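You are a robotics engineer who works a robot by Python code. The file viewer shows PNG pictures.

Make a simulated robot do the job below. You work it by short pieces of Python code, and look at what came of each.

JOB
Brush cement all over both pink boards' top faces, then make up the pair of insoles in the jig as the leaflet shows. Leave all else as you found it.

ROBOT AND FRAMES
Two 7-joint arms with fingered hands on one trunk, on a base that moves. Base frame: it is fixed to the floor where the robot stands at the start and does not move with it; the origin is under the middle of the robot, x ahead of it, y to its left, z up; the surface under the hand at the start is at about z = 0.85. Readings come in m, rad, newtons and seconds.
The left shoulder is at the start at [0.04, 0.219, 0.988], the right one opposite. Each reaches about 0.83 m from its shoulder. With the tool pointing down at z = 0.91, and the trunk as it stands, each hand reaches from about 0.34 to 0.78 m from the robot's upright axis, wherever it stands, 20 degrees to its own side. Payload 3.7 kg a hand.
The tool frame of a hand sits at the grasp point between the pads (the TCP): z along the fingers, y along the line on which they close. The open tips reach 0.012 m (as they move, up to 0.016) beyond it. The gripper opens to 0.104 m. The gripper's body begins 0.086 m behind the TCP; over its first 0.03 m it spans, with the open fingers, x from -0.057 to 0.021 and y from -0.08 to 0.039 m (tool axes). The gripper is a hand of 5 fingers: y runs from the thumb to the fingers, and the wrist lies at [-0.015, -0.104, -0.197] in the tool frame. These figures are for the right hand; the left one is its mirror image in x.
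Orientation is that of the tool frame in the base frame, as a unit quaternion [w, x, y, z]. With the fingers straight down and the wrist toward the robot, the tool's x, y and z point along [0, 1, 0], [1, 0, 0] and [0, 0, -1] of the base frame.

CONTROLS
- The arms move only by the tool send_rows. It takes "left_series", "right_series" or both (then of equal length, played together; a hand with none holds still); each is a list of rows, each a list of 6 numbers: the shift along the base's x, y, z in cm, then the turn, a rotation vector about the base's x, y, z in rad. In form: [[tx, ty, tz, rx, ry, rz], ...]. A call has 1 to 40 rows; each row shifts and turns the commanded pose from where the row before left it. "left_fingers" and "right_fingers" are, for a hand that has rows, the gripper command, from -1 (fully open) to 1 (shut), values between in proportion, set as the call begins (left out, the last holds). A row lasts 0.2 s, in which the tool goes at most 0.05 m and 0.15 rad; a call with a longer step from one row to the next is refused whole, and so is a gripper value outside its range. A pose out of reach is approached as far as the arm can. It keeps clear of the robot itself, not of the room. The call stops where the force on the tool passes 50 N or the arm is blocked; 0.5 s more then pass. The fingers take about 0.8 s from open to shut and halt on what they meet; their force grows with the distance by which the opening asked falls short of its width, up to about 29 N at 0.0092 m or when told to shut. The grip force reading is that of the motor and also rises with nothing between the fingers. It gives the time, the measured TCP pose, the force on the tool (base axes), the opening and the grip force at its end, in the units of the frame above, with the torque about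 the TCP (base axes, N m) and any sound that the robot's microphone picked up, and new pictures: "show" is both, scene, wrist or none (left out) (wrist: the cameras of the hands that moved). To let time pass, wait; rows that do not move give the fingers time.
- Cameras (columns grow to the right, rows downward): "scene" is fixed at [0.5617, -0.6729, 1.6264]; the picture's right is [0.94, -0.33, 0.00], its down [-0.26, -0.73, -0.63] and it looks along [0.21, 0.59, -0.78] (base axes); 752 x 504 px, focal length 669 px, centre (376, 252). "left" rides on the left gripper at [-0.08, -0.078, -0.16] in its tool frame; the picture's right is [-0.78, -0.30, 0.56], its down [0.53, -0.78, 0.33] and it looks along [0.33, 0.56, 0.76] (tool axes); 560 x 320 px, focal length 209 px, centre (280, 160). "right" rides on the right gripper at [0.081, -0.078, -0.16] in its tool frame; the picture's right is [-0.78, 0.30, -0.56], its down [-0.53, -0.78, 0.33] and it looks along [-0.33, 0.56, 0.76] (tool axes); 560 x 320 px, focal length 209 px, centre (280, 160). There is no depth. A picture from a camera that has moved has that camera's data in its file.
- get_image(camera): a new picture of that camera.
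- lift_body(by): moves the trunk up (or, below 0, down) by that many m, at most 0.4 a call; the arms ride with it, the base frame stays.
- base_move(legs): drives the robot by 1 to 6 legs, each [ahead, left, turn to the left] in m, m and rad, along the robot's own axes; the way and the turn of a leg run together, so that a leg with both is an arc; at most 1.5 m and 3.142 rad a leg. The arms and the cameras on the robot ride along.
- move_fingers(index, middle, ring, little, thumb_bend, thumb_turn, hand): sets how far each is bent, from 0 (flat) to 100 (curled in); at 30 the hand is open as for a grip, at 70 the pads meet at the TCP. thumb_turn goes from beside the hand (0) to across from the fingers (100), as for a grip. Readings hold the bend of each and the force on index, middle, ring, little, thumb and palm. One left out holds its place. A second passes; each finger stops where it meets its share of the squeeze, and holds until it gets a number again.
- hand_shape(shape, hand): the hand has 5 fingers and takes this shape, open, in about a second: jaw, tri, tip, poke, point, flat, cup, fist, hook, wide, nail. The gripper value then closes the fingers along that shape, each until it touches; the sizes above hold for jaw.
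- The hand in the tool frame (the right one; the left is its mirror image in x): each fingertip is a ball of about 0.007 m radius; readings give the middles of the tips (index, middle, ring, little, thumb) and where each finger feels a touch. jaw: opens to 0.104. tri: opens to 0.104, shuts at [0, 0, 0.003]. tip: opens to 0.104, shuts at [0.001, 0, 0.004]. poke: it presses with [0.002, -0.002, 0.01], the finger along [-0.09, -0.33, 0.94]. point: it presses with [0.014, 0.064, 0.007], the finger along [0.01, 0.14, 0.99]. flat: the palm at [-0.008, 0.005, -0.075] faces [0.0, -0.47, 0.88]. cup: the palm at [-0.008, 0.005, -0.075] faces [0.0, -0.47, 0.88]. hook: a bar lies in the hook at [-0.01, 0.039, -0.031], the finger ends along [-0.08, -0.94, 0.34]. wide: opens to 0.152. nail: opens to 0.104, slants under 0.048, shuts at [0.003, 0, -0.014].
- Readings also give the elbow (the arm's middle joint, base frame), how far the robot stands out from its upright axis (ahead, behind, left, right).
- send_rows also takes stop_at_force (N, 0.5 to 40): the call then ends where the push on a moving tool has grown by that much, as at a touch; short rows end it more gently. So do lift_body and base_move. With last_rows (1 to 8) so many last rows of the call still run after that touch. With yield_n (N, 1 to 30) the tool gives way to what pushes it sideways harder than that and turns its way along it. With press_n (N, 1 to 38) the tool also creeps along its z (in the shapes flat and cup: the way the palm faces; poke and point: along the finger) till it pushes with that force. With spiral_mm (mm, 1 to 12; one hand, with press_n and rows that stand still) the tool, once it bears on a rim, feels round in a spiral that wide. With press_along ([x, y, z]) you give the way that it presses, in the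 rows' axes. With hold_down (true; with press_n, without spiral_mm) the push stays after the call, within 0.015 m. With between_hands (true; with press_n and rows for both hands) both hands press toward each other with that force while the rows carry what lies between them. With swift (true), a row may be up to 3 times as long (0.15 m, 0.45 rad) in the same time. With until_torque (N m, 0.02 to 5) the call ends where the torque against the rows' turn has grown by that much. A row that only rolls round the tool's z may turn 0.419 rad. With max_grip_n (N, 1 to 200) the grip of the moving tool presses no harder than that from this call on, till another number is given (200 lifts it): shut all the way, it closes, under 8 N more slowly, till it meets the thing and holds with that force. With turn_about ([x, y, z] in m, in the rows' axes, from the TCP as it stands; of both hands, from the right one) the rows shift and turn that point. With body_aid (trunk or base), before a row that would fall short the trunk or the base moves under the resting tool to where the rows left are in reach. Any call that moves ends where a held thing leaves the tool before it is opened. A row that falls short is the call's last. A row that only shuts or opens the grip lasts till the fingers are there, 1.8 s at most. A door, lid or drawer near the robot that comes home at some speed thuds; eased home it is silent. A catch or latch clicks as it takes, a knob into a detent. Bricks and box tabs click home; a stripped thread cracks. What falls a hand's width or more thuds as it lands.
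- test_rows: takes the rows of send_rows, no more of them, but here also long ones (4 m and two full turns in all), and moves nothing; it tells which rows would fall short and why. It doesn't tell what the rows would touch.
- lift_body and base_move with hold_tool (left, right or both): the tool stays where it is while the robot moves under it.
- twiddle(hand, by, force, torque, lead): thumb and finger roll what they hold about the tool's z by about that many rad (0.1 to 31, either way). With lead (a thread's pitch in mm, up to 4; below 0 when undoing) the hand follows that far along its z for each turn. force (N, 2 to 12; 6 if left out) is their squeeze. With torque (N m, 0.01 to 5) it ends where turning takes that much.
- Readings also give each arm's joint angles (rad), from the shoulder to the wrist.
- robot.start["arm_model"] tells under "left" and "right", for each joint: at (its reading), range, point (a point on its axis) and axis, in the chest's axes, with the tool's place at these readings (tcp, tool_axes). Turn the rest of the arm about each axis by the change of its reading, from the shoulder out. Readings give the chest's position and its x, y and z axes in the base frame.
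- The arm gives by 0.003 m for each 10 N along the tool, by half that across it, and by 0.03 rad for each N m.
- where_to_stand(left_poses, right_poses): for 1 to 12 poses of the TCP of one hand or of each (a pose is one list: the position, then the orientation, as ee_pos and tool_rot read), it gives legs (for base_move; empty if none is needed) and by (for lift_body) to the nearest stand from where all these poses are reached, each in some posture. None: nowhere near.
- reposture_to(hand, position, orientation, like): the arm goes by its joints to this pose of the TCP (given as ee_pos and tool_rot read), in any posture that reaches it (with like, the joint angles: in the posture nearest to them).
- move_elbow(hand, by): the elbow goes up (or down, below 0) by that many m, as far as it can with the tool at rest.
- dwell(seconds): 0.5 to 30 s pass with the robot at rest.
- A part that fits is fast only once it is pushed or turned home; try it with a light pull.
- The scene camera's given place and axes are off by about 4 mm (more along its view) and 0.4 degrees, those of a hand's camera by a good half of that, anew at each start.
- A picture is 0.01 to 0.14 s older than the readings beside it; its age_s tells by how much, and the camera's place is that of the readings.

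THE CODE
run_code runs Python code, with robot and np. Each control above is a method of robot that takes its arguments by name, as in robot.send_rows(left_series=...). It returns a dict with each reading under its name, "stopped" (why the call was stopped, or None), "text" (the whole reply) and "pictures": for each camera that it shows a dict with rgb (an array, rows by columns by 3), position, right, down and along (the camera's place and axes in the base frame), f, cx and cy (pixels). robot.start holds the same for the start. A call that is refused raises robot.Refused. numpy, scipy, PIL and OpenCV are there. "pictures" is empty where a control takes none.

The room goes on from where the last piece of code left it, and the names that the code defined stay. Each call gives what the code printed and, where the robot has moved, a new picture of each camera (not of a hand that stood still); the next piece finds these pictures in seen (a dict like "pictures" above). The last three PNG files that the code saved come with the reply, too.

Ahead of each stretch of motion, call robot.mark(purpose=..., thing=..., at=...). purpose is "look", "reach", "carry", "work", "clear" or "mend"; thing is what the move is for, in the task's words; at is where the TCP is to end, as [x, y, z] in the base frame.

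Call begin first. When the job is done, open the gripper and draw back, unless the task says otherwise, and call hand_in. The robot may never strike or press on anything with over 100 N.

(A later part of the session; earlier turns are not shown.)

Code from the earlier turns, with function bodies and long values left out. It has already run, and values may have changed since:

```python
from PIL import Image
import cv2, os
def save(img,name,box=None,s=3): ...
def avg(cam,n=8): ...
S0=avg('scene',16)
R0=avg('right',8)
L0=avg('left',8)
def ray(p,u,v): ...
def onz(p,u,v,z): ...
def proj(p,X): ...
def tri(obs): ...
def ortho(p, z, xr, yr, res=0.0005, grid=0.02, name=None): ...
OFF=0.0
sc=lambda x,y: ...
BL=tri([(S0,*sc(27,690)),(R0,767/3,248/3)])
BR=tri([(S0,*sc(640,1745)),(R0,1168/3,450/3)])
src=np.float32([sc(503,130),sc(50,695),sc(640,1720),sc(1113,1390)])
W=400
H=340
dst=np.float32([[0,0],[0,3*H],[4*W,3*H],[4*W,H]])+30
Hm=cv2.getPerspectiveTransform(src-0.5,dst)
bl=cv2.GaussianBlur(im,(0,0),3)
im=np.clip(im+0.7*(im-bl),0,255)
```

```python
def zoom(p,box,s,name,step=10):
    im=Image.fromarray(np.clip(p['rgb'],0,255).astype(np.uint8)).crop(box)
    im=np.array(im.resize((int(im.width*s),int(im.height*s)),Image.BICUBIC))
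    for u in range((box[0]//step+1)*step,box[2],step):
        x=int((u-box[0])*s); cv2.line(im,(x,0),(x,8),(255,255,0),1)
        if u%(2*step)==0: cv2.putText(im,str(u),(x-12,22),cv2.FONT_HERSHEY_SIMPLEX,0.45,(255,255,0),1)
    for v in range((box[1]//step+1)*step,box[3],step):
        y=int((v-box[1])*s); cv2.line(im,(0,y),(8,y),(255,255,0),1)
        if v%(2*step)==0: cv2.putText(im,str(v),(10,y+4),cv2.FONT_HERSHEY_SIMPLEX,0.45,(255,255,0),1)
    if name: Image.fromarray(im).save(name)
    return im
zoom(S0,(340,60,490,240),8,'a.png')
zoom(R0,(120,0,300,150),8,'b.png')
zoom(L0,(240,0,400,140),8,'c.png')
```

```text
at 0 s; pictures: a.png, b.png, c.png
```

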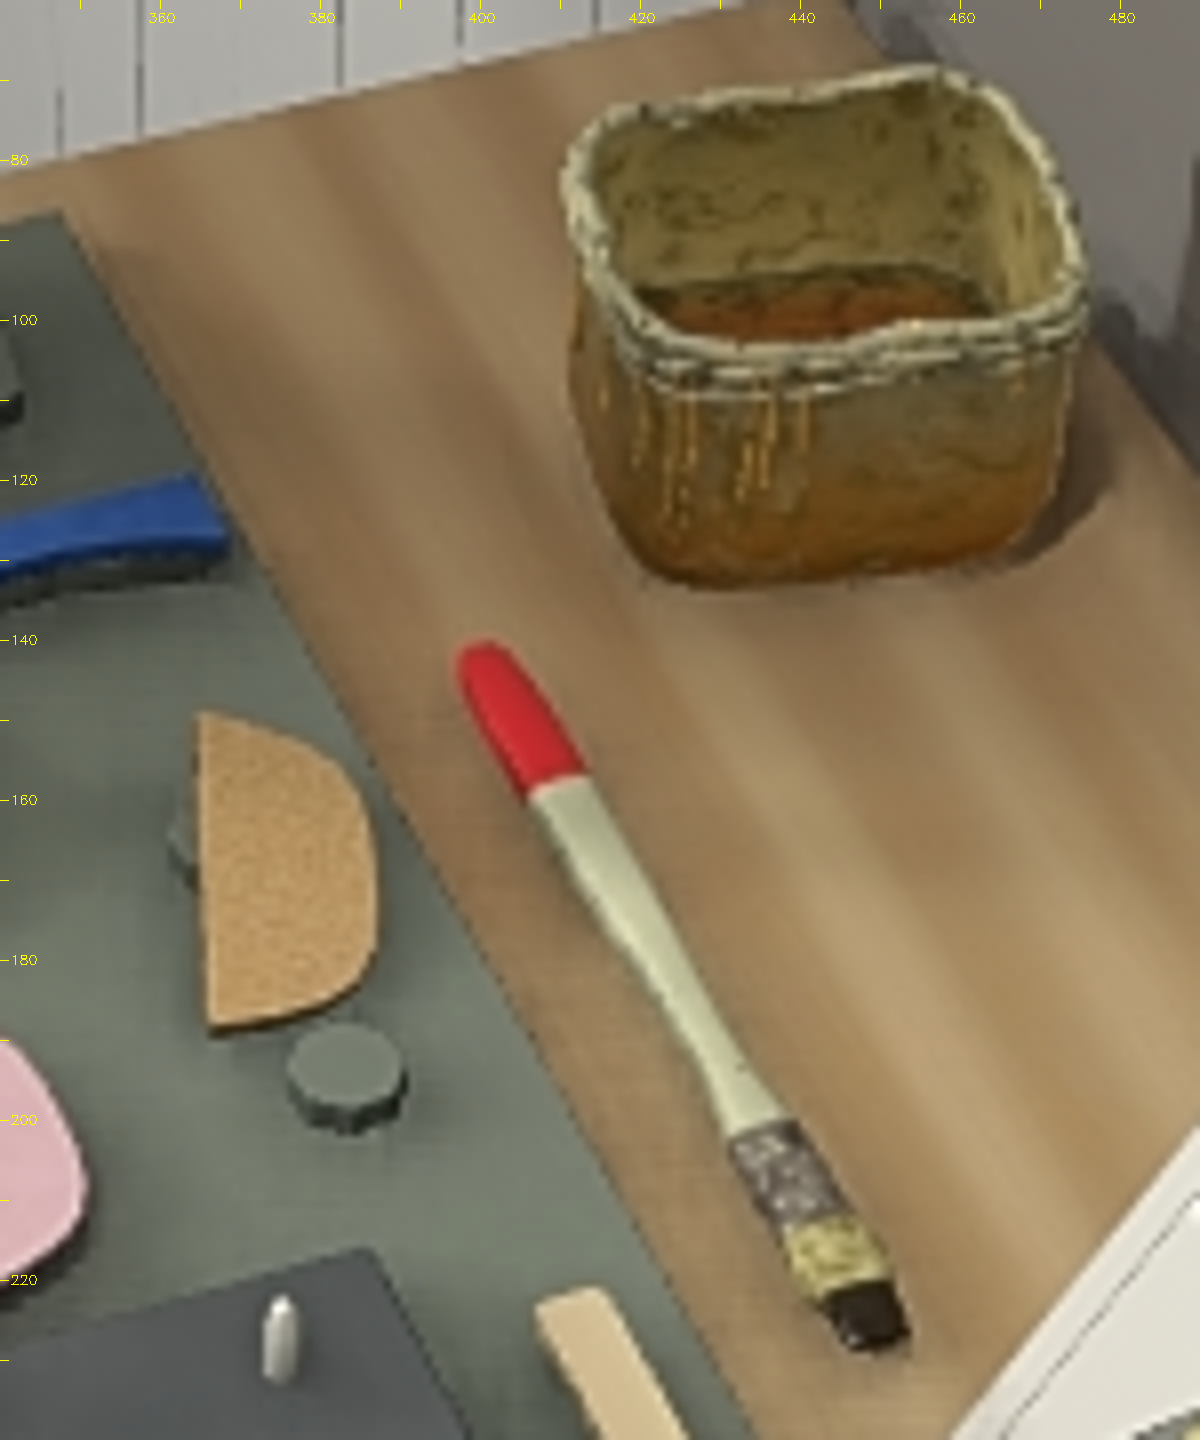

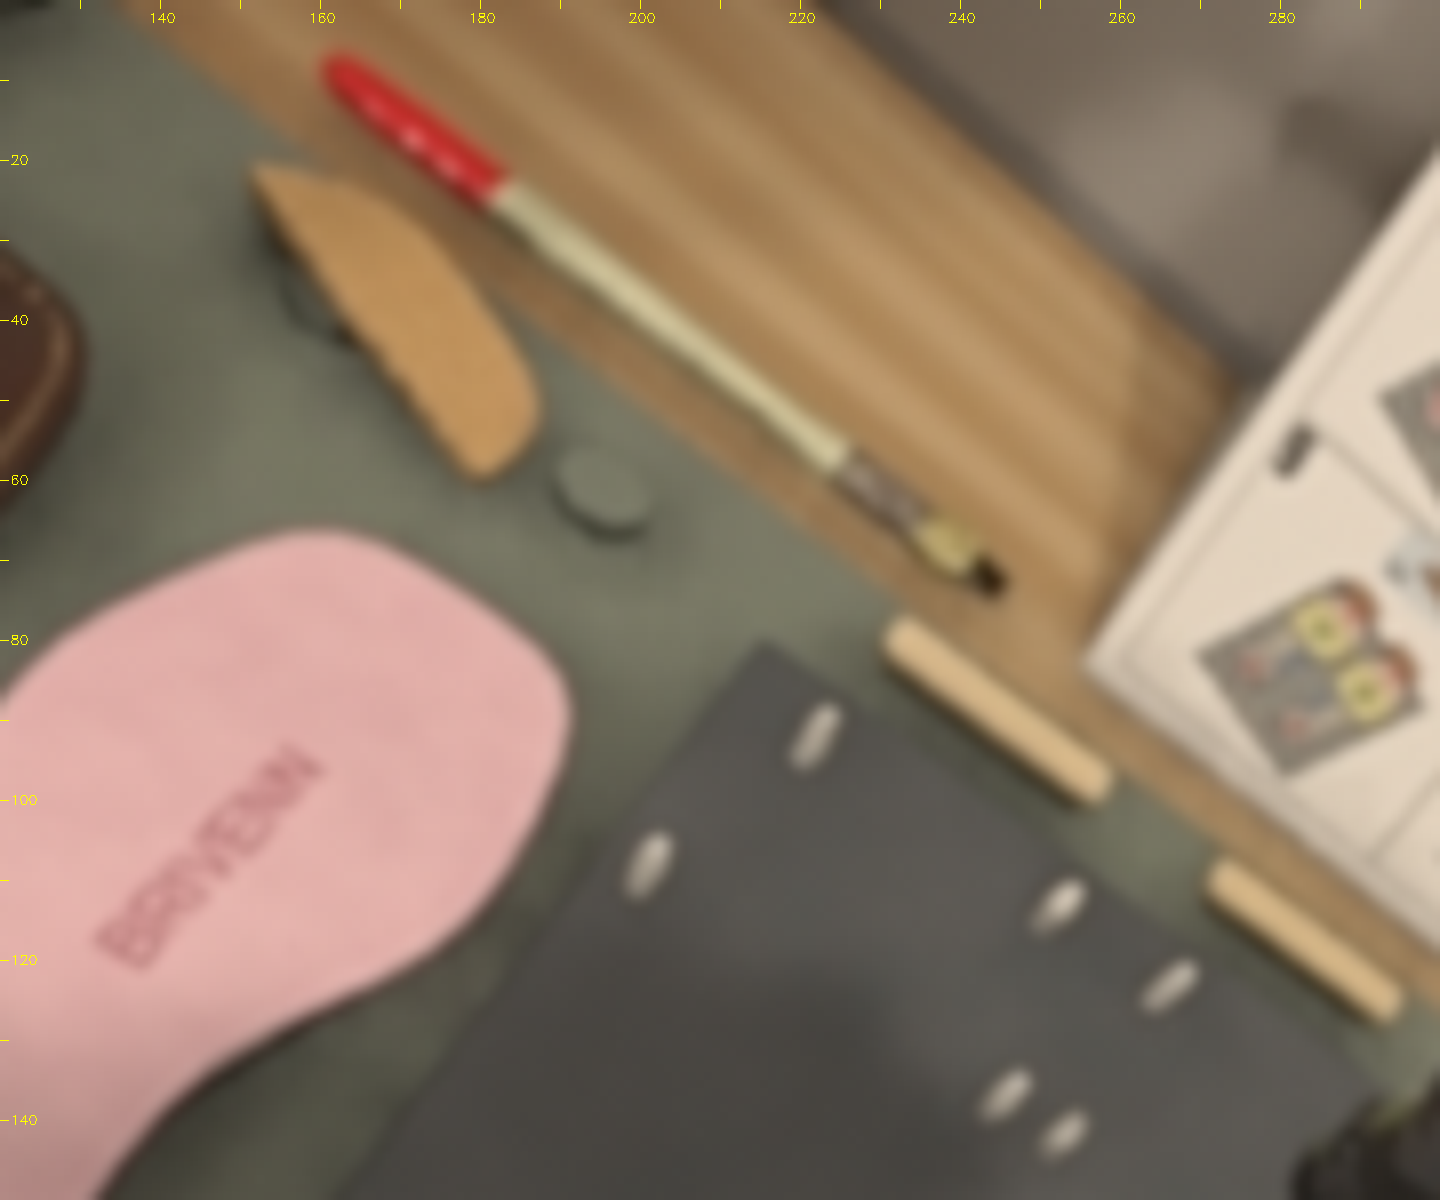

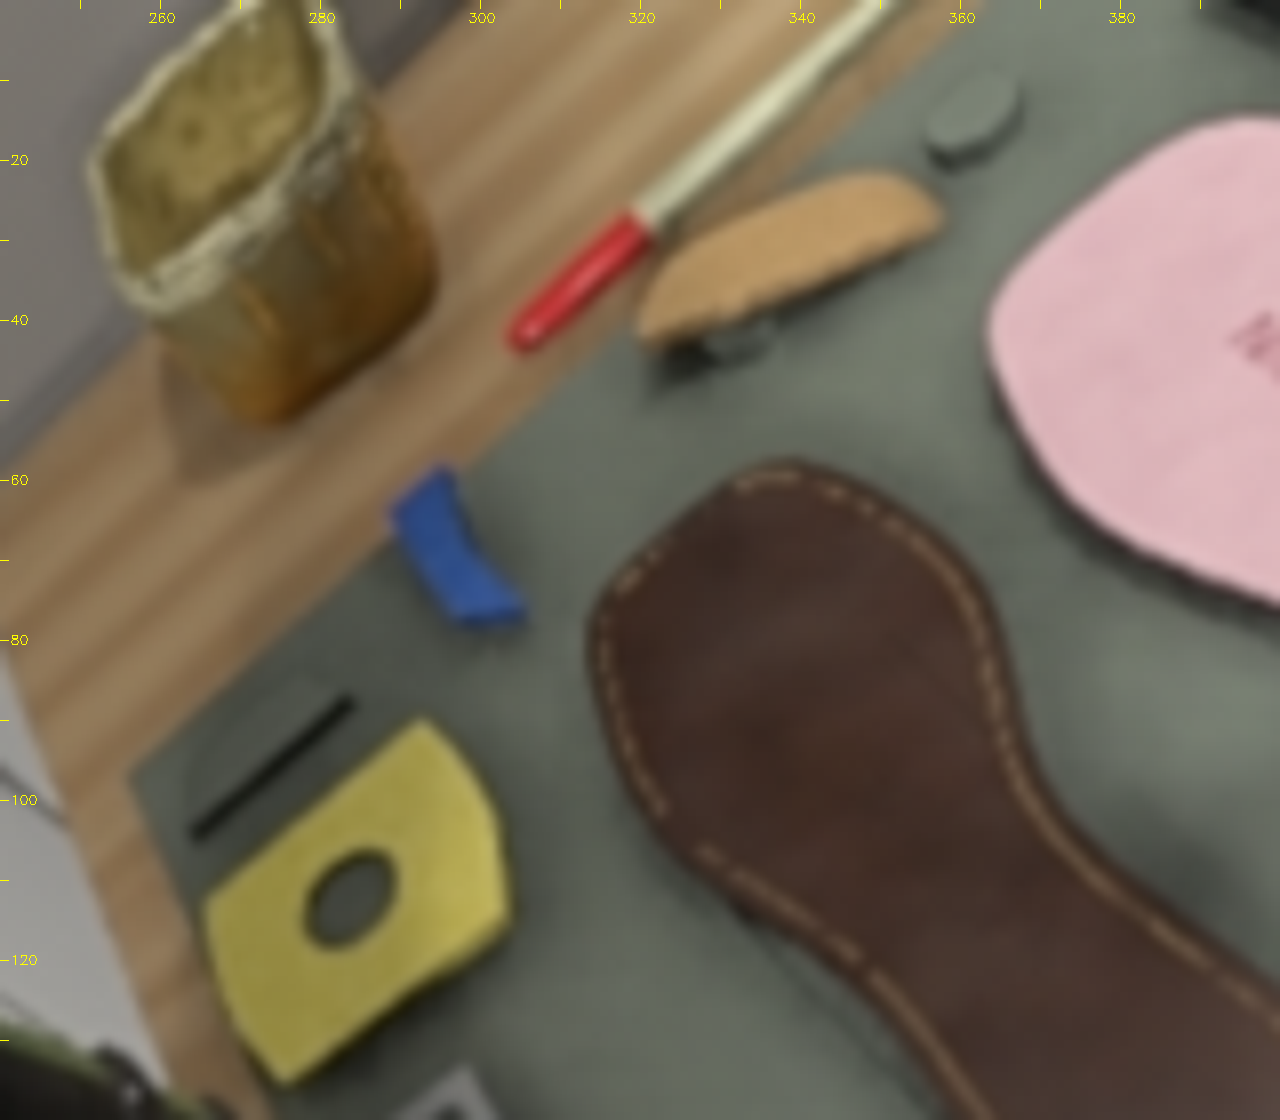

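```python
s=lambda x,y:(S0,340+x/8,60+y/8)
r=lambda x,y:(R0,120+x/8,y/8)
l=lambda x,y:(L0,240+x/8,y/8)
np.set_printoptions(precision=4,suppress=True,linewidth=160)
for n,o in dict(
 red_end=[s(478,645),r(328,60),l(512,348)],
 red_line=[s(557,785),r(497,190),l(642,220)],
 ferr=[s(760,1130),r(843,465)],
 ferr2=[s(815,1222),r(922,522)],
 tip=[s(878,1340),r(1000,587)],
 ped=[s(345,1063),r(603,485),l(972,108)],
 corkA=[s(198,712),r(250,167),l(638,340)],
 corkB=[s(210,1025),r(480,482),l(946,218)],
 pin=[s(282,1297),r(832,708)],
 pinb=[s(280,1377),r(802,762)],
 jigc=[s(368,1248),r(765,640)],
 matc=[s(60,210),l(127,778)],
 blue1=[s(193,474),l(390,513)],
 blue2=[s(228,527),l(443,464)],
 potc=[s(665,345),l(335,95)],
 potc2=[s(585,135),l(135,300)],
 potc3=[s(965,80),l(95,160)],
 ).items():
    print(n,*tri(o))
for z in (0.90,0.91,0.92,0.93):
    print(z,[onz(*s(x,y),z)[:2] for x,y in [(590,130),(970,80),(1075,300),(660,350)]])
print([onz(*s(x,y),0.85)[:2] for x,y in [(660,580),(1010,555)]])
```

```text
red_end [0.8886 0.1326 0.8543] [array([0., 1.]), array([-0.6, -1.3]), array([ 0.2, -0.1])]
red_line [0.8875 0.0844 0.8575] [array([-0.2,  0.6]), array([ 0.1, -1. ]), array([0.3, 0.3])]
ferr [ 0.889  -0.0213  0.8571] [array([-0.4,  1.1]), array([-0. , -0.9])]
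ferr2 [ 0.8898 -0.0475  0.8579] [array([-0.3,  0.8]), array([ 0. , -0.6])]
tip [ 0.8915 -0.0758  0.8546] [array([-0.1,  0.1]), array([-0. , -0.1])]
ped [0.8158 0.0153 0.8666] [array([-0.1,  0.6]), array([-0.1, -1.1]), array([0.5, 0.2])]
corkA [0.8175 0.1088 0.8778] [array([0.1, 0.7]), array([-0.5, -1.5]), array([0.6, 0.1])]
corkB [0.7946 0.0358 0.8634] [array([-0.2,  1.1]), array([-0.5, -1.3]), array([ 0.3, -0.1])]
pin [ 0.7755 -0.0611  0.8937] [array([-0.3,  0.7]), array([ 0. , -0.6])]
pinb [ 0.7749 -0.0616  0.872 ] [array([-0.4,  0.7]), array([ 0. , -0.6])]
jigc [ 0.8011 -0.0371  0.872 ] [array([-0.4,  0.9]), array([ 0. , -0.8])]
matc [0.8494 0.3033 0.857 ] [array([-0.1,  0.5]), array([-0.3, -0.1])]
blue1 [0.8429 0.188  0.8717] [array([-0.1,  0.3]), array([-0.3, -0.1])]
blue2 [0.844  0.1684 0.872 ] [array([-0.2,  0.5]), array([-0.4, -0.2])]
potc [0.9287 0.1349 0.926 ] [array([ 0.2, -0.8]), array([0.5, 0.2])]
potc2 [0.9426 0.215  0.9182] [array([ 0. , -0.5]), array([0.3, 0.1])]
potc3 [1.0276 0.2048 0.9193] [array([ 0.1, -0.6]), array([0.3, 0.1])]
0.9 [array([0.9535, 0.2381]), array([1.0405, 0.2269]), array([1.03  , 0.1479]), array([0.9396, 0.1619])]
0.91 [array([0.9482, 0.2255]), array([1.0339, 0.2145]), array([1.0235, 0.1366]), array([0.9344, 0.1504])]
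0.92 [array([0.9428, 0.213 ]), array([1.0273, 0.2021]), array([1.0171, 0.1253]), array([0.9292, 0.1389])]
0.93 [array([0.9374, 0.2005]), array([1.0208, 0.1897]), array([1.0107, 0.114 ]), array([0.924 , 0.1274])]
[array([0.9362, 0.1462]), array([1.0117, 0.1284])]
at 0 s; pictures: none, as the robot has not moved
```

```python
from scipy.spatial.transform import Rotation as Rot
from scipy.optimize import least_squares
AM=robot.start['arm_model']
def fk(h,q,full=False):
    m=AM[h]; R=np.eye(3); t=np.zeros(3); pts=[];axs=[]
    for i in range(7):
        a=np.array(m['axis'][i]);a=a/np.linalg.norm(a);p=np.array(m['point'][i])
        pts.append(R@p+t);axs.append(R@a)
        th=q[i]-m['at'][i]
        K=np.array([[0,-a[2],a[1]],[a[2],0,-a[0]],[-a[1],a[0],0]])
        Ri=np.eye(3)+np.sin(th)*K+(1-np.cos(th))*K@K
        t=R@(p-Ri@p)+t; R=R@Ri
    P=R@np.array(m['tcp'])+t; Rt=R@np.array(m['tool_axes']).T
    return (P,Rt,np.array(pts),np.array(axs)) if full else (P,Rt)
R_DOWN=np.array([[0,1,0],[1,0,0],[0,0,-1.]]).T
def Rz(d): return Rot.from_euler('z',d,degrees=True).as_matrix()
def Rx(d): return Rot.from_euler('x',d,degrees=True).as_matrix()
def Ry(d): return Rot.from_euler('y',d,degrees=True).as_matrix()
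def ik(h,P,R,q0,it=60):
    rg=np.array(AM[h]['range']); q=np.array(q0,float); mid=rg.mean(1); half=(rg[:,1]-rg[:,0])/2
    for k in range(it):
        p,Rt,pts,axs=fk(h,q,True)
        e=np.r_[P-p,0.3*Rot.from_matrix(R@Rt.T).as_rotvec()]
        J=np.r_[np.cross(axs,p-pts).T,0.3*axs.T]
        Ji=J.T@np.linalg.inv(J@J.T+1e-4*np.eye(6))
        g=-((q-mid)/half)**7/half*0.3*(k<it-8)
        dq=Ji@e+(np.eye(7)-Ji@J)@g
        dq*=min(1,0.3/np.abs(dq).max())
        q=np.clip(q+dq,rg[:,0],rg[:,1])
    p,Rt,pts,axs=fk(h,q,True)
    err=np.linalg.norm(np.r_[P-p,0.3*Rot.from_matrix(R@Rt.T).as_rotvec()])
    return q,err,np.min(np.minimum(q-rg[:,0],rg[:,1]-q)),pts[3]
L=[('brush',(0.888,0.06,0.857),0),('pink',(0.62,0.025,0.868),90),('pinkJ',(0.64,-0.09,0.875),90),('grey',(0.62,0.26,0.868),90),
   ('shank',(0.838,-0.085,0.868),0),('blue',(0.81,0.185,0.868),90),('yel',(0.725,0.255,0.868),0),('yelJ',(0.715,-0.09,0.88),0),('cork',(0.82,0.08,0.868),0),('redJ',(0.565,-0.09,0.88),0),('redJ2',(0.565,-0.09,0.88),45)]
for bx,hz in [(0.17,1.0),(0.17,1.12),(0.22,1.0),(0.22,1.12),(0.22,1.2)]:
    print(bx,hz)
    for n,p,y in L:
        out=''
        for sg in ([-1,1] if y else [1]):
            q,e,mg,el=ik('left',np.array(p)-[bx,-0.145,hz],Rz(sg*y)@R_DOWN,AM['left']['at'])
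            out+=' | yaw %4d err %.3f mg %.2f q6 %.2f el %s'%(sg*y,e,mg,q[5],np.round(el+[bx,-0.145,hz],2))
        print('  %-6s'%n,out)
```

```text
0.17 1.0
  brush   | yaw    0 err 0.000 mg 0.73 q6 -1.26 el [0.51 0.16 0.98]
  pink    | yaw  -90 err 0.000 mg 0.51 q6 -1.50 el [0.42 0.3  0.95] | yaw   90 err 0.000 mg 0.30 q6 -1.71 el [0.46 0.15 1.18]
  pinkJ   | yaw  -90 err 0.000 mg 0.57 q6 -1.43 el [0.48 0.22 0.96] | yaw   90 err 0.000 mg 0.24 q6 -1.77 el [0.48 0.04 1.17]
  grey    | yaw  -90 err 0.000 mg 0.25 q6 -1.76 el [0.35 0.36 0.99] | yaw   90 err 0.000 mg 0.15 q6 -1.86 el [0.37 0.33 1.1 ]
  shank   | yaw    0 err 0.000 mg 0.60 q6 -1.39 el [0.52 0.12 0.99]
  blue    | yaw  -90 err 0.046 mg 0.14 q6 -1.86 el [0.5  0.2  1.02] | yaw   90 err 0.000 mg 0.15 q6 -1.85 el [0.51 0.16 1.03]
  yel     | yaw    0 err 0.000 mg 0.65 q6 -1.36 el [0.36 0.35 0.96]
  yelJ    | yaw    0 err 0.000 mg 0.50 q6 -1.51 el [0.5  0.19 1.03]
  cork    | yaw    0 err 0.000 mg 0.62 q6 -1.39 el [0.48 0.24 0.97]
  redJ    | yaw    0 err 0.000 mg 0.27 q6 -1.51 el [0.47 0.22 1.11]
  redJ2   | yaw  -45 err 0.000 mg 0.31 q6 -1.40 el [0.46 0.27 0.98] | yaw   45 err 0.000 mg 0.43 q6 -1.58 el [0.45 0.11 1.2 ]
0.17 1.12
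  brush   | yaw    0 err 0.000 mg 0.72 q6 -1.06 el [0.5  0.16 1.04]
  pink    | yaw  -90 err 0.000 mg 0.63 q6 -1.38 el [0.4  0.3  1.01] | yaw   90 err 0.000 mg 0.15 q6 -1.68 el [0.5  0.16 1.2 ]
  pinkJ   | yaw  -90 err 0.000 mg 0.68 q6 -1.33 el [0.46 0.22 1.  ] | yaw   90 err 0.000 mg 0.18 q6 -1.71 el [0.52 0.05 1.2 ]
  grey    | yaw  -90 err 0.000 mg 0.40 q6 -1.61 el [0.34 0.35 1.05] | yaw   90 err 0.000 mg 0.19 q6 -1.82 el [0.38 0.34 1.12]
  shank   | yaw    0 err 0.000 mg 0.60 q6 -1.24 el [0.51 0.12 1.04]
  blue    | yaw  -90 err 0.043 mg 0.32 q6 -1.69 el [0.49 0.21 1.07] | yaw   90 err 0.000 mg 0.25 q6 -1.76 el [0.51 0.16 1.07]
  yel     | yaw    0 err 0.000 mg 0.90 q6 -1.11 el [0.34 0.35 1.03]
  yelJ    | yaw    0 err 0.000 mg 0.53 q6 -1.47 el [0.49 0.19 1.04]
  cork    | yaw    0 err 0.000 mg 0.79 q6 -1.22 el [0.46 0.24 1.02]
  redJ    | yaw    0 err 0.000 mg 0.25 q6 -1.61 el [0.49 0.22 1.11]
  redJ2   | yaw  -45 err 0.000 mg 0.29 q6 -1.33 el [0.43 0.27 1.  ] | yaw   45 err 0.000 mg 0.38 q6 -1.63 el [0.51 0.1  1.21]
0.22 1.0
  brush   | yaw    0 err 0.000 mg 0.65 q6 -1.36 el [0.54 0.21 0.96]
  pink    | yaw  -90 err 0.000 mg 0.53 q6 -1.48 el [0.45 0.32 0.95] | yaw   90 err 0.000 mg 0.20 q6 -1.66 el [0.49 0.15 1.2 ]
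  pinkJ   | yaw  -90 err 0.000 mg 0.60 q6 -1.41 el [0.52 0.25 0.95] | yaw   90 err 0.000 mg 0.22 q6 -1.70 el [0.51 0.05 1.19]
  grey    | yaw  -90 err 0.000 mg 0.26 q6 -1.75 el [0.35 0.38 0.98] | yaw   90 err 0.000 mg 0.09 q6 -1.92 el [0.39 0.35 1.09]
  shank   | yaw    0 err 0.000 mg 0.55 q6 -1.46 el [0.56 0.16 0.99]
  blue    | yaw  -90 err 0.000 mg 0.16 q6 -1.85 el [0.55 0.2  1.02] | yaw   90 err 0.000 mg 0.21 q6 -1.79 el [0.53 0.21 1.09]
  yel     | yaw    0 err 0.000 mg 0.66 q6 -1.35 el [0.37 0.37 0.96]
  yelJ    | yaw    0 err 0.000 mg 0.49 q6 -1.51 el [0.54 0.21 1.06]
  cork    | yaw    0 err 0.000 mg 0.57 q6 -1.43 el [0.5  0.27 0.97]
  redJ    | yaw    0 err 0.000 mg 0.13 q6 -1.50 el [0.51 0.21 1.14]
  redJ2   | yaw  -45 err 0.000 mg 0.14 q6 -1.41 el [0.5  0.28 0.99] | yaw   45 err 0.000 mg 0.37 q6 -1.55 el [0.49 0.1  1.22]
0.22 1.12
  brush   | yaw    0 err 0.000 mg 0.83 q6 -1.18 el [0.53 0.21 1.02]
  pink    | yaw  -90 err 0.000 mg 0.60 q6 -1.35 el [0.42 0.32 1.  ] | yaw   90 err 0.002 mg 0.00 q6 -1.64 el [0.55 0.16 1.22]
  pinkJ   | yaw  -90 err 0.000 mg 0.68 q6 -1.31 el [0.49 0.25 0.99] | yaw   90 err 0.000 mg 0.03 q6 -1.63 el [0.56 0.05 1.23]
  grey    | yaw  -90 err 0.000 mg 0.45 q6 -1.56 el [0.34 0.37 1.05] | yaw   90 err 0.000 mg 0.14 q6 -1.87 el [0.4  0.36 1.12]
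  shank   | yaw    0 err 0.000 mg 0.66 q6 -1.35 el [0.55 0.16 1.03]
  blue    | yaw  -90 err 0.000 mg 0.27 q6 -1.70 el [0.54 0.21 1.08] | yaw   90 err 0.000 mg 0.23 q6 -1.78 el [0.54 0.22 1.11]
  yel     | yaw    0 err 0.000 mg 0.73 q6 -1.06 el [0.35 0.37 1.05]
  yelJ    | yaw    0 err 0.000 mg 0.48 q6 -1.53 el [0.54 0.21 1.06]
  cork    | yaw    0 err 0.000 mg 0.73 q6 -1.28 el [0.48 0.27 1.01]
  redJ    | yaw    0 err 0.000 mg 0.10 q6 -1.63 el [0.55 0.2  1.14]
  redJ2   | yaw  -45 err 0.000 mg 0.11 q6 -1.38 el [0.47 0.28 1.  ] | yaw   45 err 0.000 mg 0.20 q6 -1.62 el [0.56 0.09 1.23]
0.22 1.2
  brush   | yaw    0 err 0.000 mg 0.85 q6 -1.02 el [0.52 0.2  1.06]
  pink    | yaw  -90 err 0.000 mg 0.68 q6 -1.24 el [0.4  0.31 1.05] | yaw   90 err 0.012 mg 0.00 q6 -1.78 el [0.56 0.18 1.19]
  pinkJ   | yaw  -90 err 0.000 mg 0.76 q6 -1.22 el [0.47 0.24 1.03] | yaw   90 err 0.011 mg 0.00 q6 -1.69 el [0.58 0.06 1.22]
  grey    | yaw  -90 err 0.000 mg 0.55 q6 -1.45 el [0.34 0.36 1.1 ] | yaw   90 err 0.000 mg 0.19 q6 -1.82 el [0.4  0.35 1.14]
  shank   | yaw    0 err 0.000 mg 0.69 q6 -1.22 el [0.53 0.15 1.06]
  blue    | yaw  -90 err 0.011 mg 0.00 q6 -1.61 el [0.55 0.17 1.14] | yaw   90 err 0.000 mg 0.25 q6 -1.76 el [0.53 0.2  1.11]
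  yel     | yaw    0 err 0.000 mg 0.82 q6 -0.88 el [0.34 0.36 1.1 ]
  yelJ    | yaw    0 err 0.000 mg 0.53 q6 -1.48 el [0.51 0.2  1.06]
  cork    | yaw    0 err 0.000 mg 0.87 q6 -1.13 el [0.47 0.26 1.05]
  redJ    | yaw    0 err 0.000 mg 0.19 q6 -1.74 el [0.52 0.21 1.08]
  redJ2   | yaw  -45 err 0.000 mg 0.21 q6 -1.26 el [0.43 0.27 1.02] | yaw   45 err 0.000 mg 0.18 q6 -1.75 el [0.58 0.09 1.2 ]
at 0 s; pictures: none, as the robot has not moved
```

```python
print('leg',onz(L0,1347/3,580/3,0.0),'foot',onz(L0,1170/3,712/3,0.0),onz(L0,1020/3,690/3,0.0))
print('R leg',onz(R0,935/3,955/3,0.0),onz(R0,935/3,920/3,0.0))
for z in (0.15,0.25,0.35):
    print(z,'L',onz(L0,1600/3,812/3,z),onz(L0,1415/3,940/3,z),'R',onz(R0,130/3,905/3,z),onz(R0,250/3,950/3,z),'S',onz(S0,140,450,z),onz(S0,100,400,z))
a=ortho(L0,0.0,(0.0,1.3),(-0.9,0.6),0.002,0.1)
b=ortho(R0,0.0,(0.0,1.3),(-0.9,0.6),0.002,0.1)
Image.fromarray(np.clip(np.hstack([a,b])*1.6,0,255).astype(np.uint8)).save('a.png')
save(np.clip(S0['rgb']*1.4,0,255),'b.png',(0,0,300,504),2.5)
```

```text
leg [ 0.5805 -0.0351  0.    ] foot [0.5134 0.2832 0.    ] [0.6412 0.4915 0.    ]
R leg [ 0.489  -1.2043  0.    ] [ 0.5472 -1.1873  0.    ]
0.15 L [ 0.2638 -0.0477  0.15  ] [0.2065 0.1693 0.15  ] R [0.2727 0.0363 0.15  ] [ 0.2623 -0.087   0.15  ] S [0.2549 0.0837 0.15  ] [0.1794 0.2428 0.15  ]
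0.25 L [ 0.2773 -0.0276  0.25  ] [0.2256 0.1684 0.25  ] R [0.2917 0.025  0.25  ] [ 0.2823 -0.0868  0.25  ] S [0.2757 0.0324 0.25  ] [0.2053 0.1808 0.25  ]
0.35 L [ 0.2909 -0.0074  0.35  ] [0.2447 0.1675 0.35  ] R [0.3107 0.0136 0.35  ] [ 0.3023 -0.0865  0.35  ] S [ 0.2965 -0.0188  0.35  ] [0.2312 0.1187 0.35  ]
at 0 s; pictures: a.png, b.png
```

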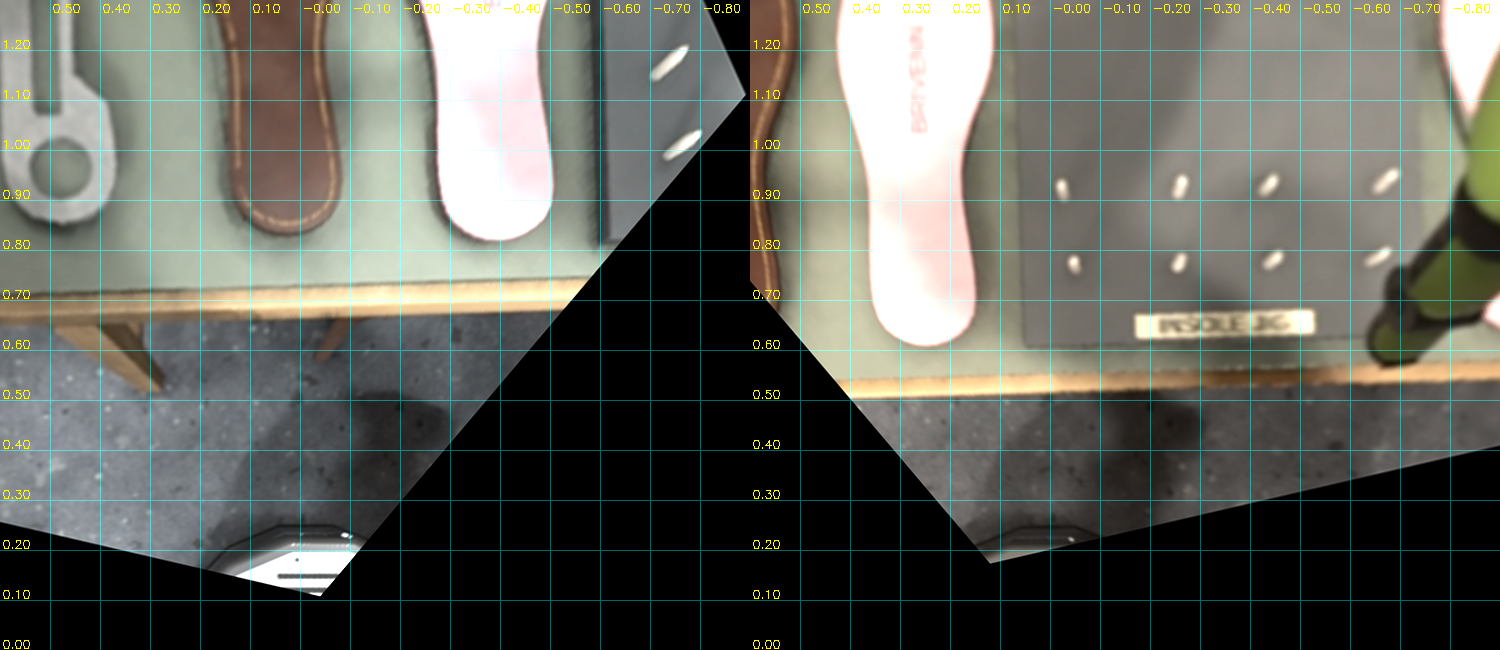

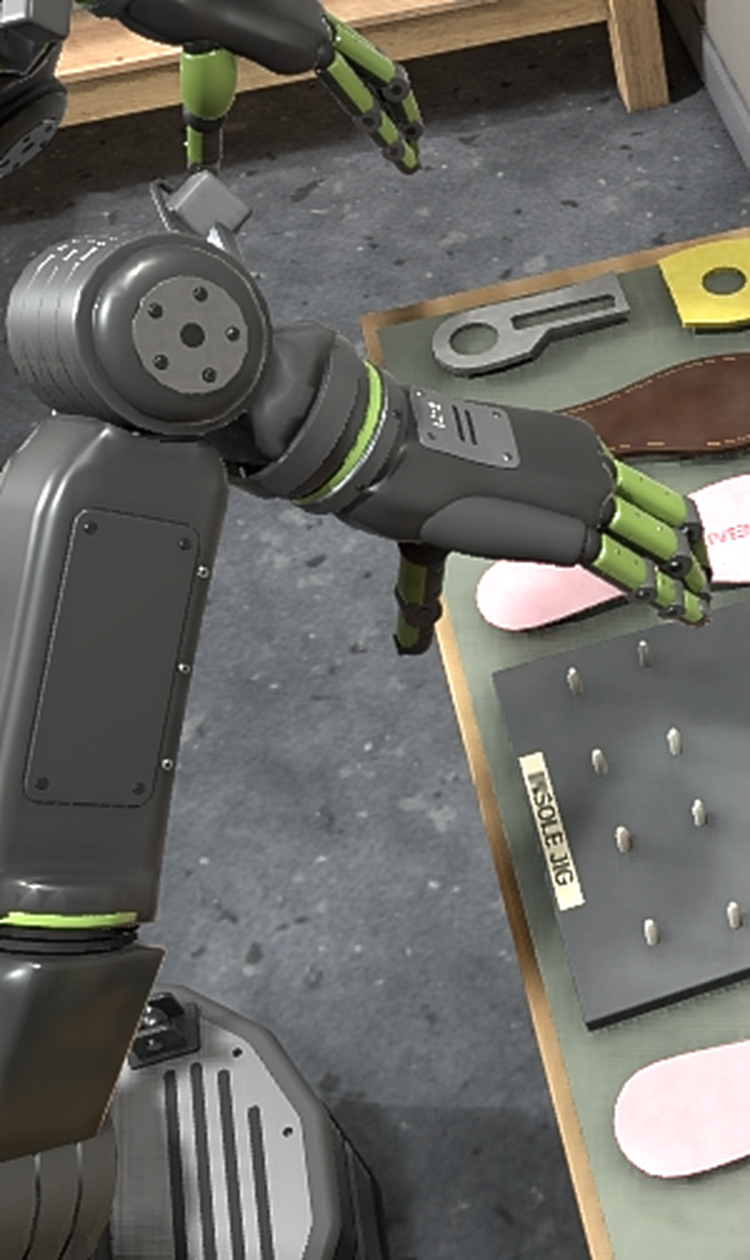

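```python
ST={}
def upd(r):
    for k,v in r.items():
        if k not in('pictures','text'): ST[k]=v
    return r
upd(robot.start)
def pose(h):
    q=ST[h+'_tool_rot']; return np.array(ST[h+'_ee_pos'],float),Rot.from_quat([q[1],q[2],q[3],q[0]]).as_matrix()
VIEWS=[]
def snap(cam,n=6,tag=''):
    p=avg(cam,n); p['cam']=cam; p['tag']=tag
    if cam!='scene': p['tcp'],p['R']=pose(cam)
    p['id']=len(VIEWS); VIEWS.append(p); return p
for p,c in((S0,'scene'),(R0,'right'),(L0,'left')):
    p['cam']=c;p['tag']='start';p['id']=len(VIEWS)
    if c!='scene': p['tcp'],p['R']=pose(c)
    VIEWS.append(p)
robot.mark(purpose='reach',thing='brush',at=[0.888,0.055,0.861])
r=upd(robot.lift_body(by=0.09))
print(r['stopped'])
r=upd(robot.base_move(legs=[[0.225,-0.145,0.0]]))
print(r['text'])
S1=snap('scene',8);R1=snap('right');L1=snap('left')
print(repr(r['left_ee_pos']),repr(r['left_tool_rot']),repr(L1['position']))
```

```text
None
clock: 4.1
left_ee_pos: [0.7021, 0.0944, 1.1127]
left_tool_rot: [0.0, 0.706, 0.708, -0.001]
left_wrist_force: [-0.4, 0.4, -0.3]
left_ft_torque: [0.02, 0.03, -0.01]
left_opening: 0.1038
left_grasp_force: 0.0
left_shape: jaw
left_bend: [30.0, 30.0, 30.0, 30.0, 30.0, 97.0]
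left_finger forces: [0.0, 0.1, 0.1, 0.0, 0.0, 0.0]
left_fingertips: [[-0.0057, 0.0583, 0.0028], [0.0108, 0.0585, 0.0044], [0.0282, 0.0601, -0.0011], [0.043, 0.0568, -0.0186], [-0.0003, -0.0596, 0.0019]]
left_joint angles: [1.564, 0.754, -0.709, 1.815, 1.175, -2.014, 0.766]
left_elbow: [0.5035, 0.2823, 1.0924]
right_ee_pos: [0.7748, -0.3116, 1.1454]
right_tool_rot: [0.0, 0.707, 0.708, -0.001]
right_wrist_force: [-0.3, -0.7, 0.5]
right_ft_torque: [-0.04, -0.02, 0.0]
right_opening: 0.1036
right_grasp_force: 0.2
right_shape: jaw
right_bend: [30.0, 30.0, 30.0, 30.0, 30.0, 97.0]
right_finger forces: [0.1, 0.1, 0.1, 0.1, 0.0, 0.0]
right_fingertips: [[0.0061, 0.0584, 0.0028], [-0.011, 0.0594, 0.0047], [-0.0283, 0.0596, -0.0001], [-0.0428, 0.0568, -0.0192], [0.0003, -0.0593, 0.0023]]
right_joint angles: [1.85, 0.541, -1.082, 1.433, -1.93, 1.803, -2.372]
right_elbow: [0.5315, -0.512, 1.1655]
trunk travel left (down, up): [-0.316, 0.156]
robot x, y, heading: [0.2237, -0.1482, 0.0]
stands out: [0.629, 0.391, 0.507, 0.446]
chest position: [0.225, -0.1465, 1.0773]
chest axes: [[1.0, 0.0018, -0.0023], [-0.0018, 1.0, -0.0003], [0.0023, 0.0003, 1.0]]
[0.7021, 0.0944, 1.1127] [0.0, 0.706, 0.708, -0.001] array([0.6245, 0.0141, 1.2711])
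at 4 s; pictures: scene, right, left
```

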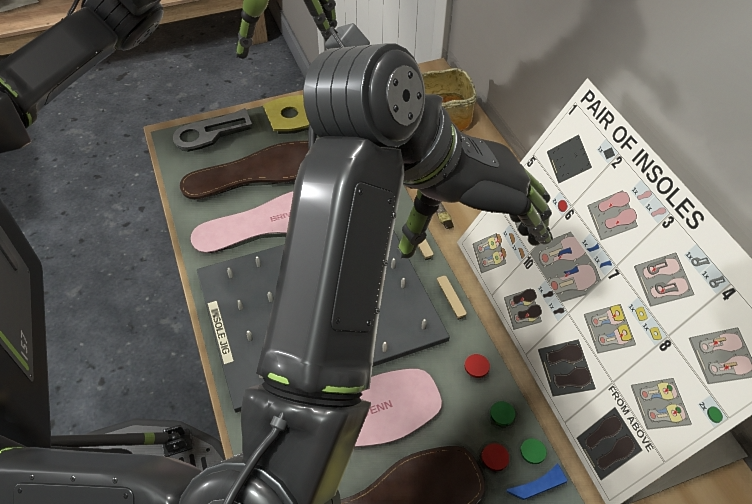

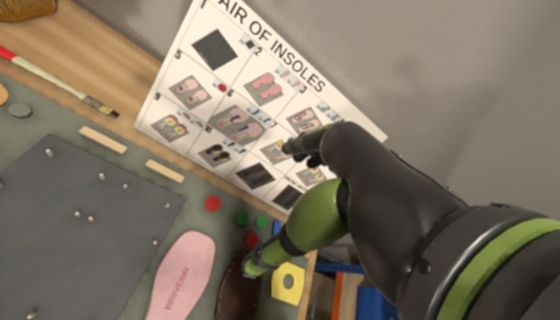

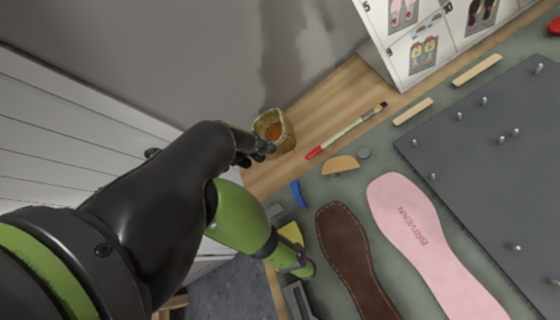

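```python
from scipy.spatial.transform import Slerp
def dense(P0,R0_,wps,blend=0.03):
    # polyline through waypoints with rounded corners; returns dense positions, rotations
    Ps=[np.array(P0,float)]+[np.array(w[0],float) for w in wps]
    Rs=[R0_]
    for w in wps: Rs.append(Rs[-1] if w[1] is None else w[1])
    Ps=np.array(Ps); n=len(Ps)-1
    sl=Slerp(np.arange(n+1),Rot.from_matrix(np.array(Rs)))
    t=np.linspace(0,n,200*n+1)
    P=np.stack([np.interp(t,np.arange(n+1),Ps[:,k]) for k in range(3)],1)
    for i in range(1,n):
        la=np.linalg.norm(Ps[i]-Ps[i-1]);lb=np.linalg.norm(Ps[i+1]-Ps[i])
        if min(la,lb)<1e-5 or blend<=0: continue
        d=min(blend,0.45*la,0.45*lb); ta=i-d/la; tb=i+d/lb
        A=Ps[i]+(Ps[i-1]-Ps[i])*d/la; B=Ps[i]+(Ps[i+1]-Ps[i])*d/lb
        m=(t>ta)&(t<tb); u=np.where(t[m]<i,0.5*(t[m]-ta)/(i-ta),0.5+0.5*(t[m]-i)/(tb-i))[:,None]
        P[m]=(1-u)**2*A+2*u*(1-u)*Ps[i]+u**2*B
    return P,sl(t)
def mkrows(h,wps,v=0.035,w=0.12,n=None,blend=0.03,ease=True,start=None):
    P0,R0_=start if start is not None else pose(h)
    P,R=dense(P0,R0_,wps,blend)
    dl=np.linalg.norm(np.diff(P,axis=0),axis=1); da=(R[1:]*R[:-1].inv()).magnitude()
    c=np.r_[0,np.cumsum(np.maximum(dl/v,da/w)+1e-9)]
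    N=max(1,int(np.ceil(c[-1]+(1.2 if ease else 0)-1e-6)))
    if n: N=max(N,n)
    wt=np.ones(N)
    if ease and N>=3: wt[0]=0.6; wt[-1]=0.4
    if ease and N>=6: wt[-2]=0.8
    u=np.r_[0,np.cumsum(wt)]/wt.sum()*c[-1]
    ti=np.interp(u,c,np.arange(len(c)))
    Pi=np.stack([np.interp(ti,np.arange(len(c)),P[:,k]) for k in range(3)],1)
    Ri=Slerp(np.arange(len(c)),R)(np.clip(ti,0,len(c)-1))
    rows=np.c_[np.diff(Pi,axis=0)*100,(Ri[1:]*Ri[:-1].inv()).as_rotvec()]
    return [list(map(float,np.round(x,5))) for x in rows]
def brief(h):
    P,R=pose(h)
    return '%s P%s F%s open %.4f grip %.1f ff%s q%s'%(h,P,np.array(ST[h+'_wrist_force']),ST[h+'_opening'],ST[h+'_grasp_force'],ST[h+'_finger forces'],np.round(ST[h+'_joint angles'],2))
def send(h,rows,g=None,quiet=False,**kw):
    a={h+'_series':rows}
    if g is not None: a[h+'_fingers']=float(g)
    r=upd(robot.send_rows(**a,**kw))
    if not quiet or r['stopped']: print('t%.1f'%r['clock'],'stop:',r['stopped'],brief(h))
    for k in r:
        if 'sound' in k or 'heard' in k: print(k,r[k])
    return r
def go(h,wps,g=None,v=0.035,w=0.12,n=None,blend=0.03,ease=True,quiet=False,**kw):
    return send(h,mkrows(h,wps,v,w,n,blend,ease),g,quiet,**kw)
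def go2(wl,wr,gl=None,gr=None,v=0.035,w=0.12,blend=0.03,test=False,**kw):
    a=mkrows('left',wl,v,w,None,blend);b=mkrows('right',wr,v,w,None,blend);n=max(len(a),len(b))
    a=mkrows('left',wl,v,w,n,blend);b=mkrows('right',wr,v,w,n,blend)
    if test: print(robot.test_rows(left_series=a,right_series=b)['text']); return
    k=dict(left_series=a,right_series=b)
    if gl is not None:k['left_fingers']=float(gl)
    if gr is not None:k['right_fingers']=float(gr)
    r=upd(robot.send_rows(**k,**kw)); print('t%.1f'%r['clock'],'stop:',r['stopped']);print(brief('left'));print(brief('right')); return r
def test(h,wps,**kw):
    t=robot.test_rows(**{h+'_series':mkrows(h,wps,**kw)})['text']; print(t); return t
def gval(o): return float(np.clip(1-o/0.052,-1,1))
RB=Rz(1.0)@R_DOWN
go2([((0.885,0.055,0.97),RB),((0.888,0.055,0.905),RB)],[((0.58,-0.66,1.03),R_DOWN)],test=True)
```

```text
right hand would fall short: row 14 (row 14: joint 7 at its end (1 is at the shoulder); short by 0.011 m and 0.0 rad; another posture of the arm reaches the last pose; with body_aid the robot looks for a place from which the rows are in reach)
left fingertips at the last pose, as now bent (base frame): [[0.945, 0.049, 0.902], [0.945, 0.066, 0.901], [0.946, 0.083, 0.905], [0.943, 0.098, 0.924], [0.828, 0.053, 0.903]]
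right fingertips at the last pose, as now bent (base frame): [[0.638, -0.654, 1.029], [0.639, -0.671, 1.028], [0.639, -0.688, 1.032], [0.637, -0.703, 1.051], [0.521, -0.66, 1.03]]
at 4 s; pictures: scene
```

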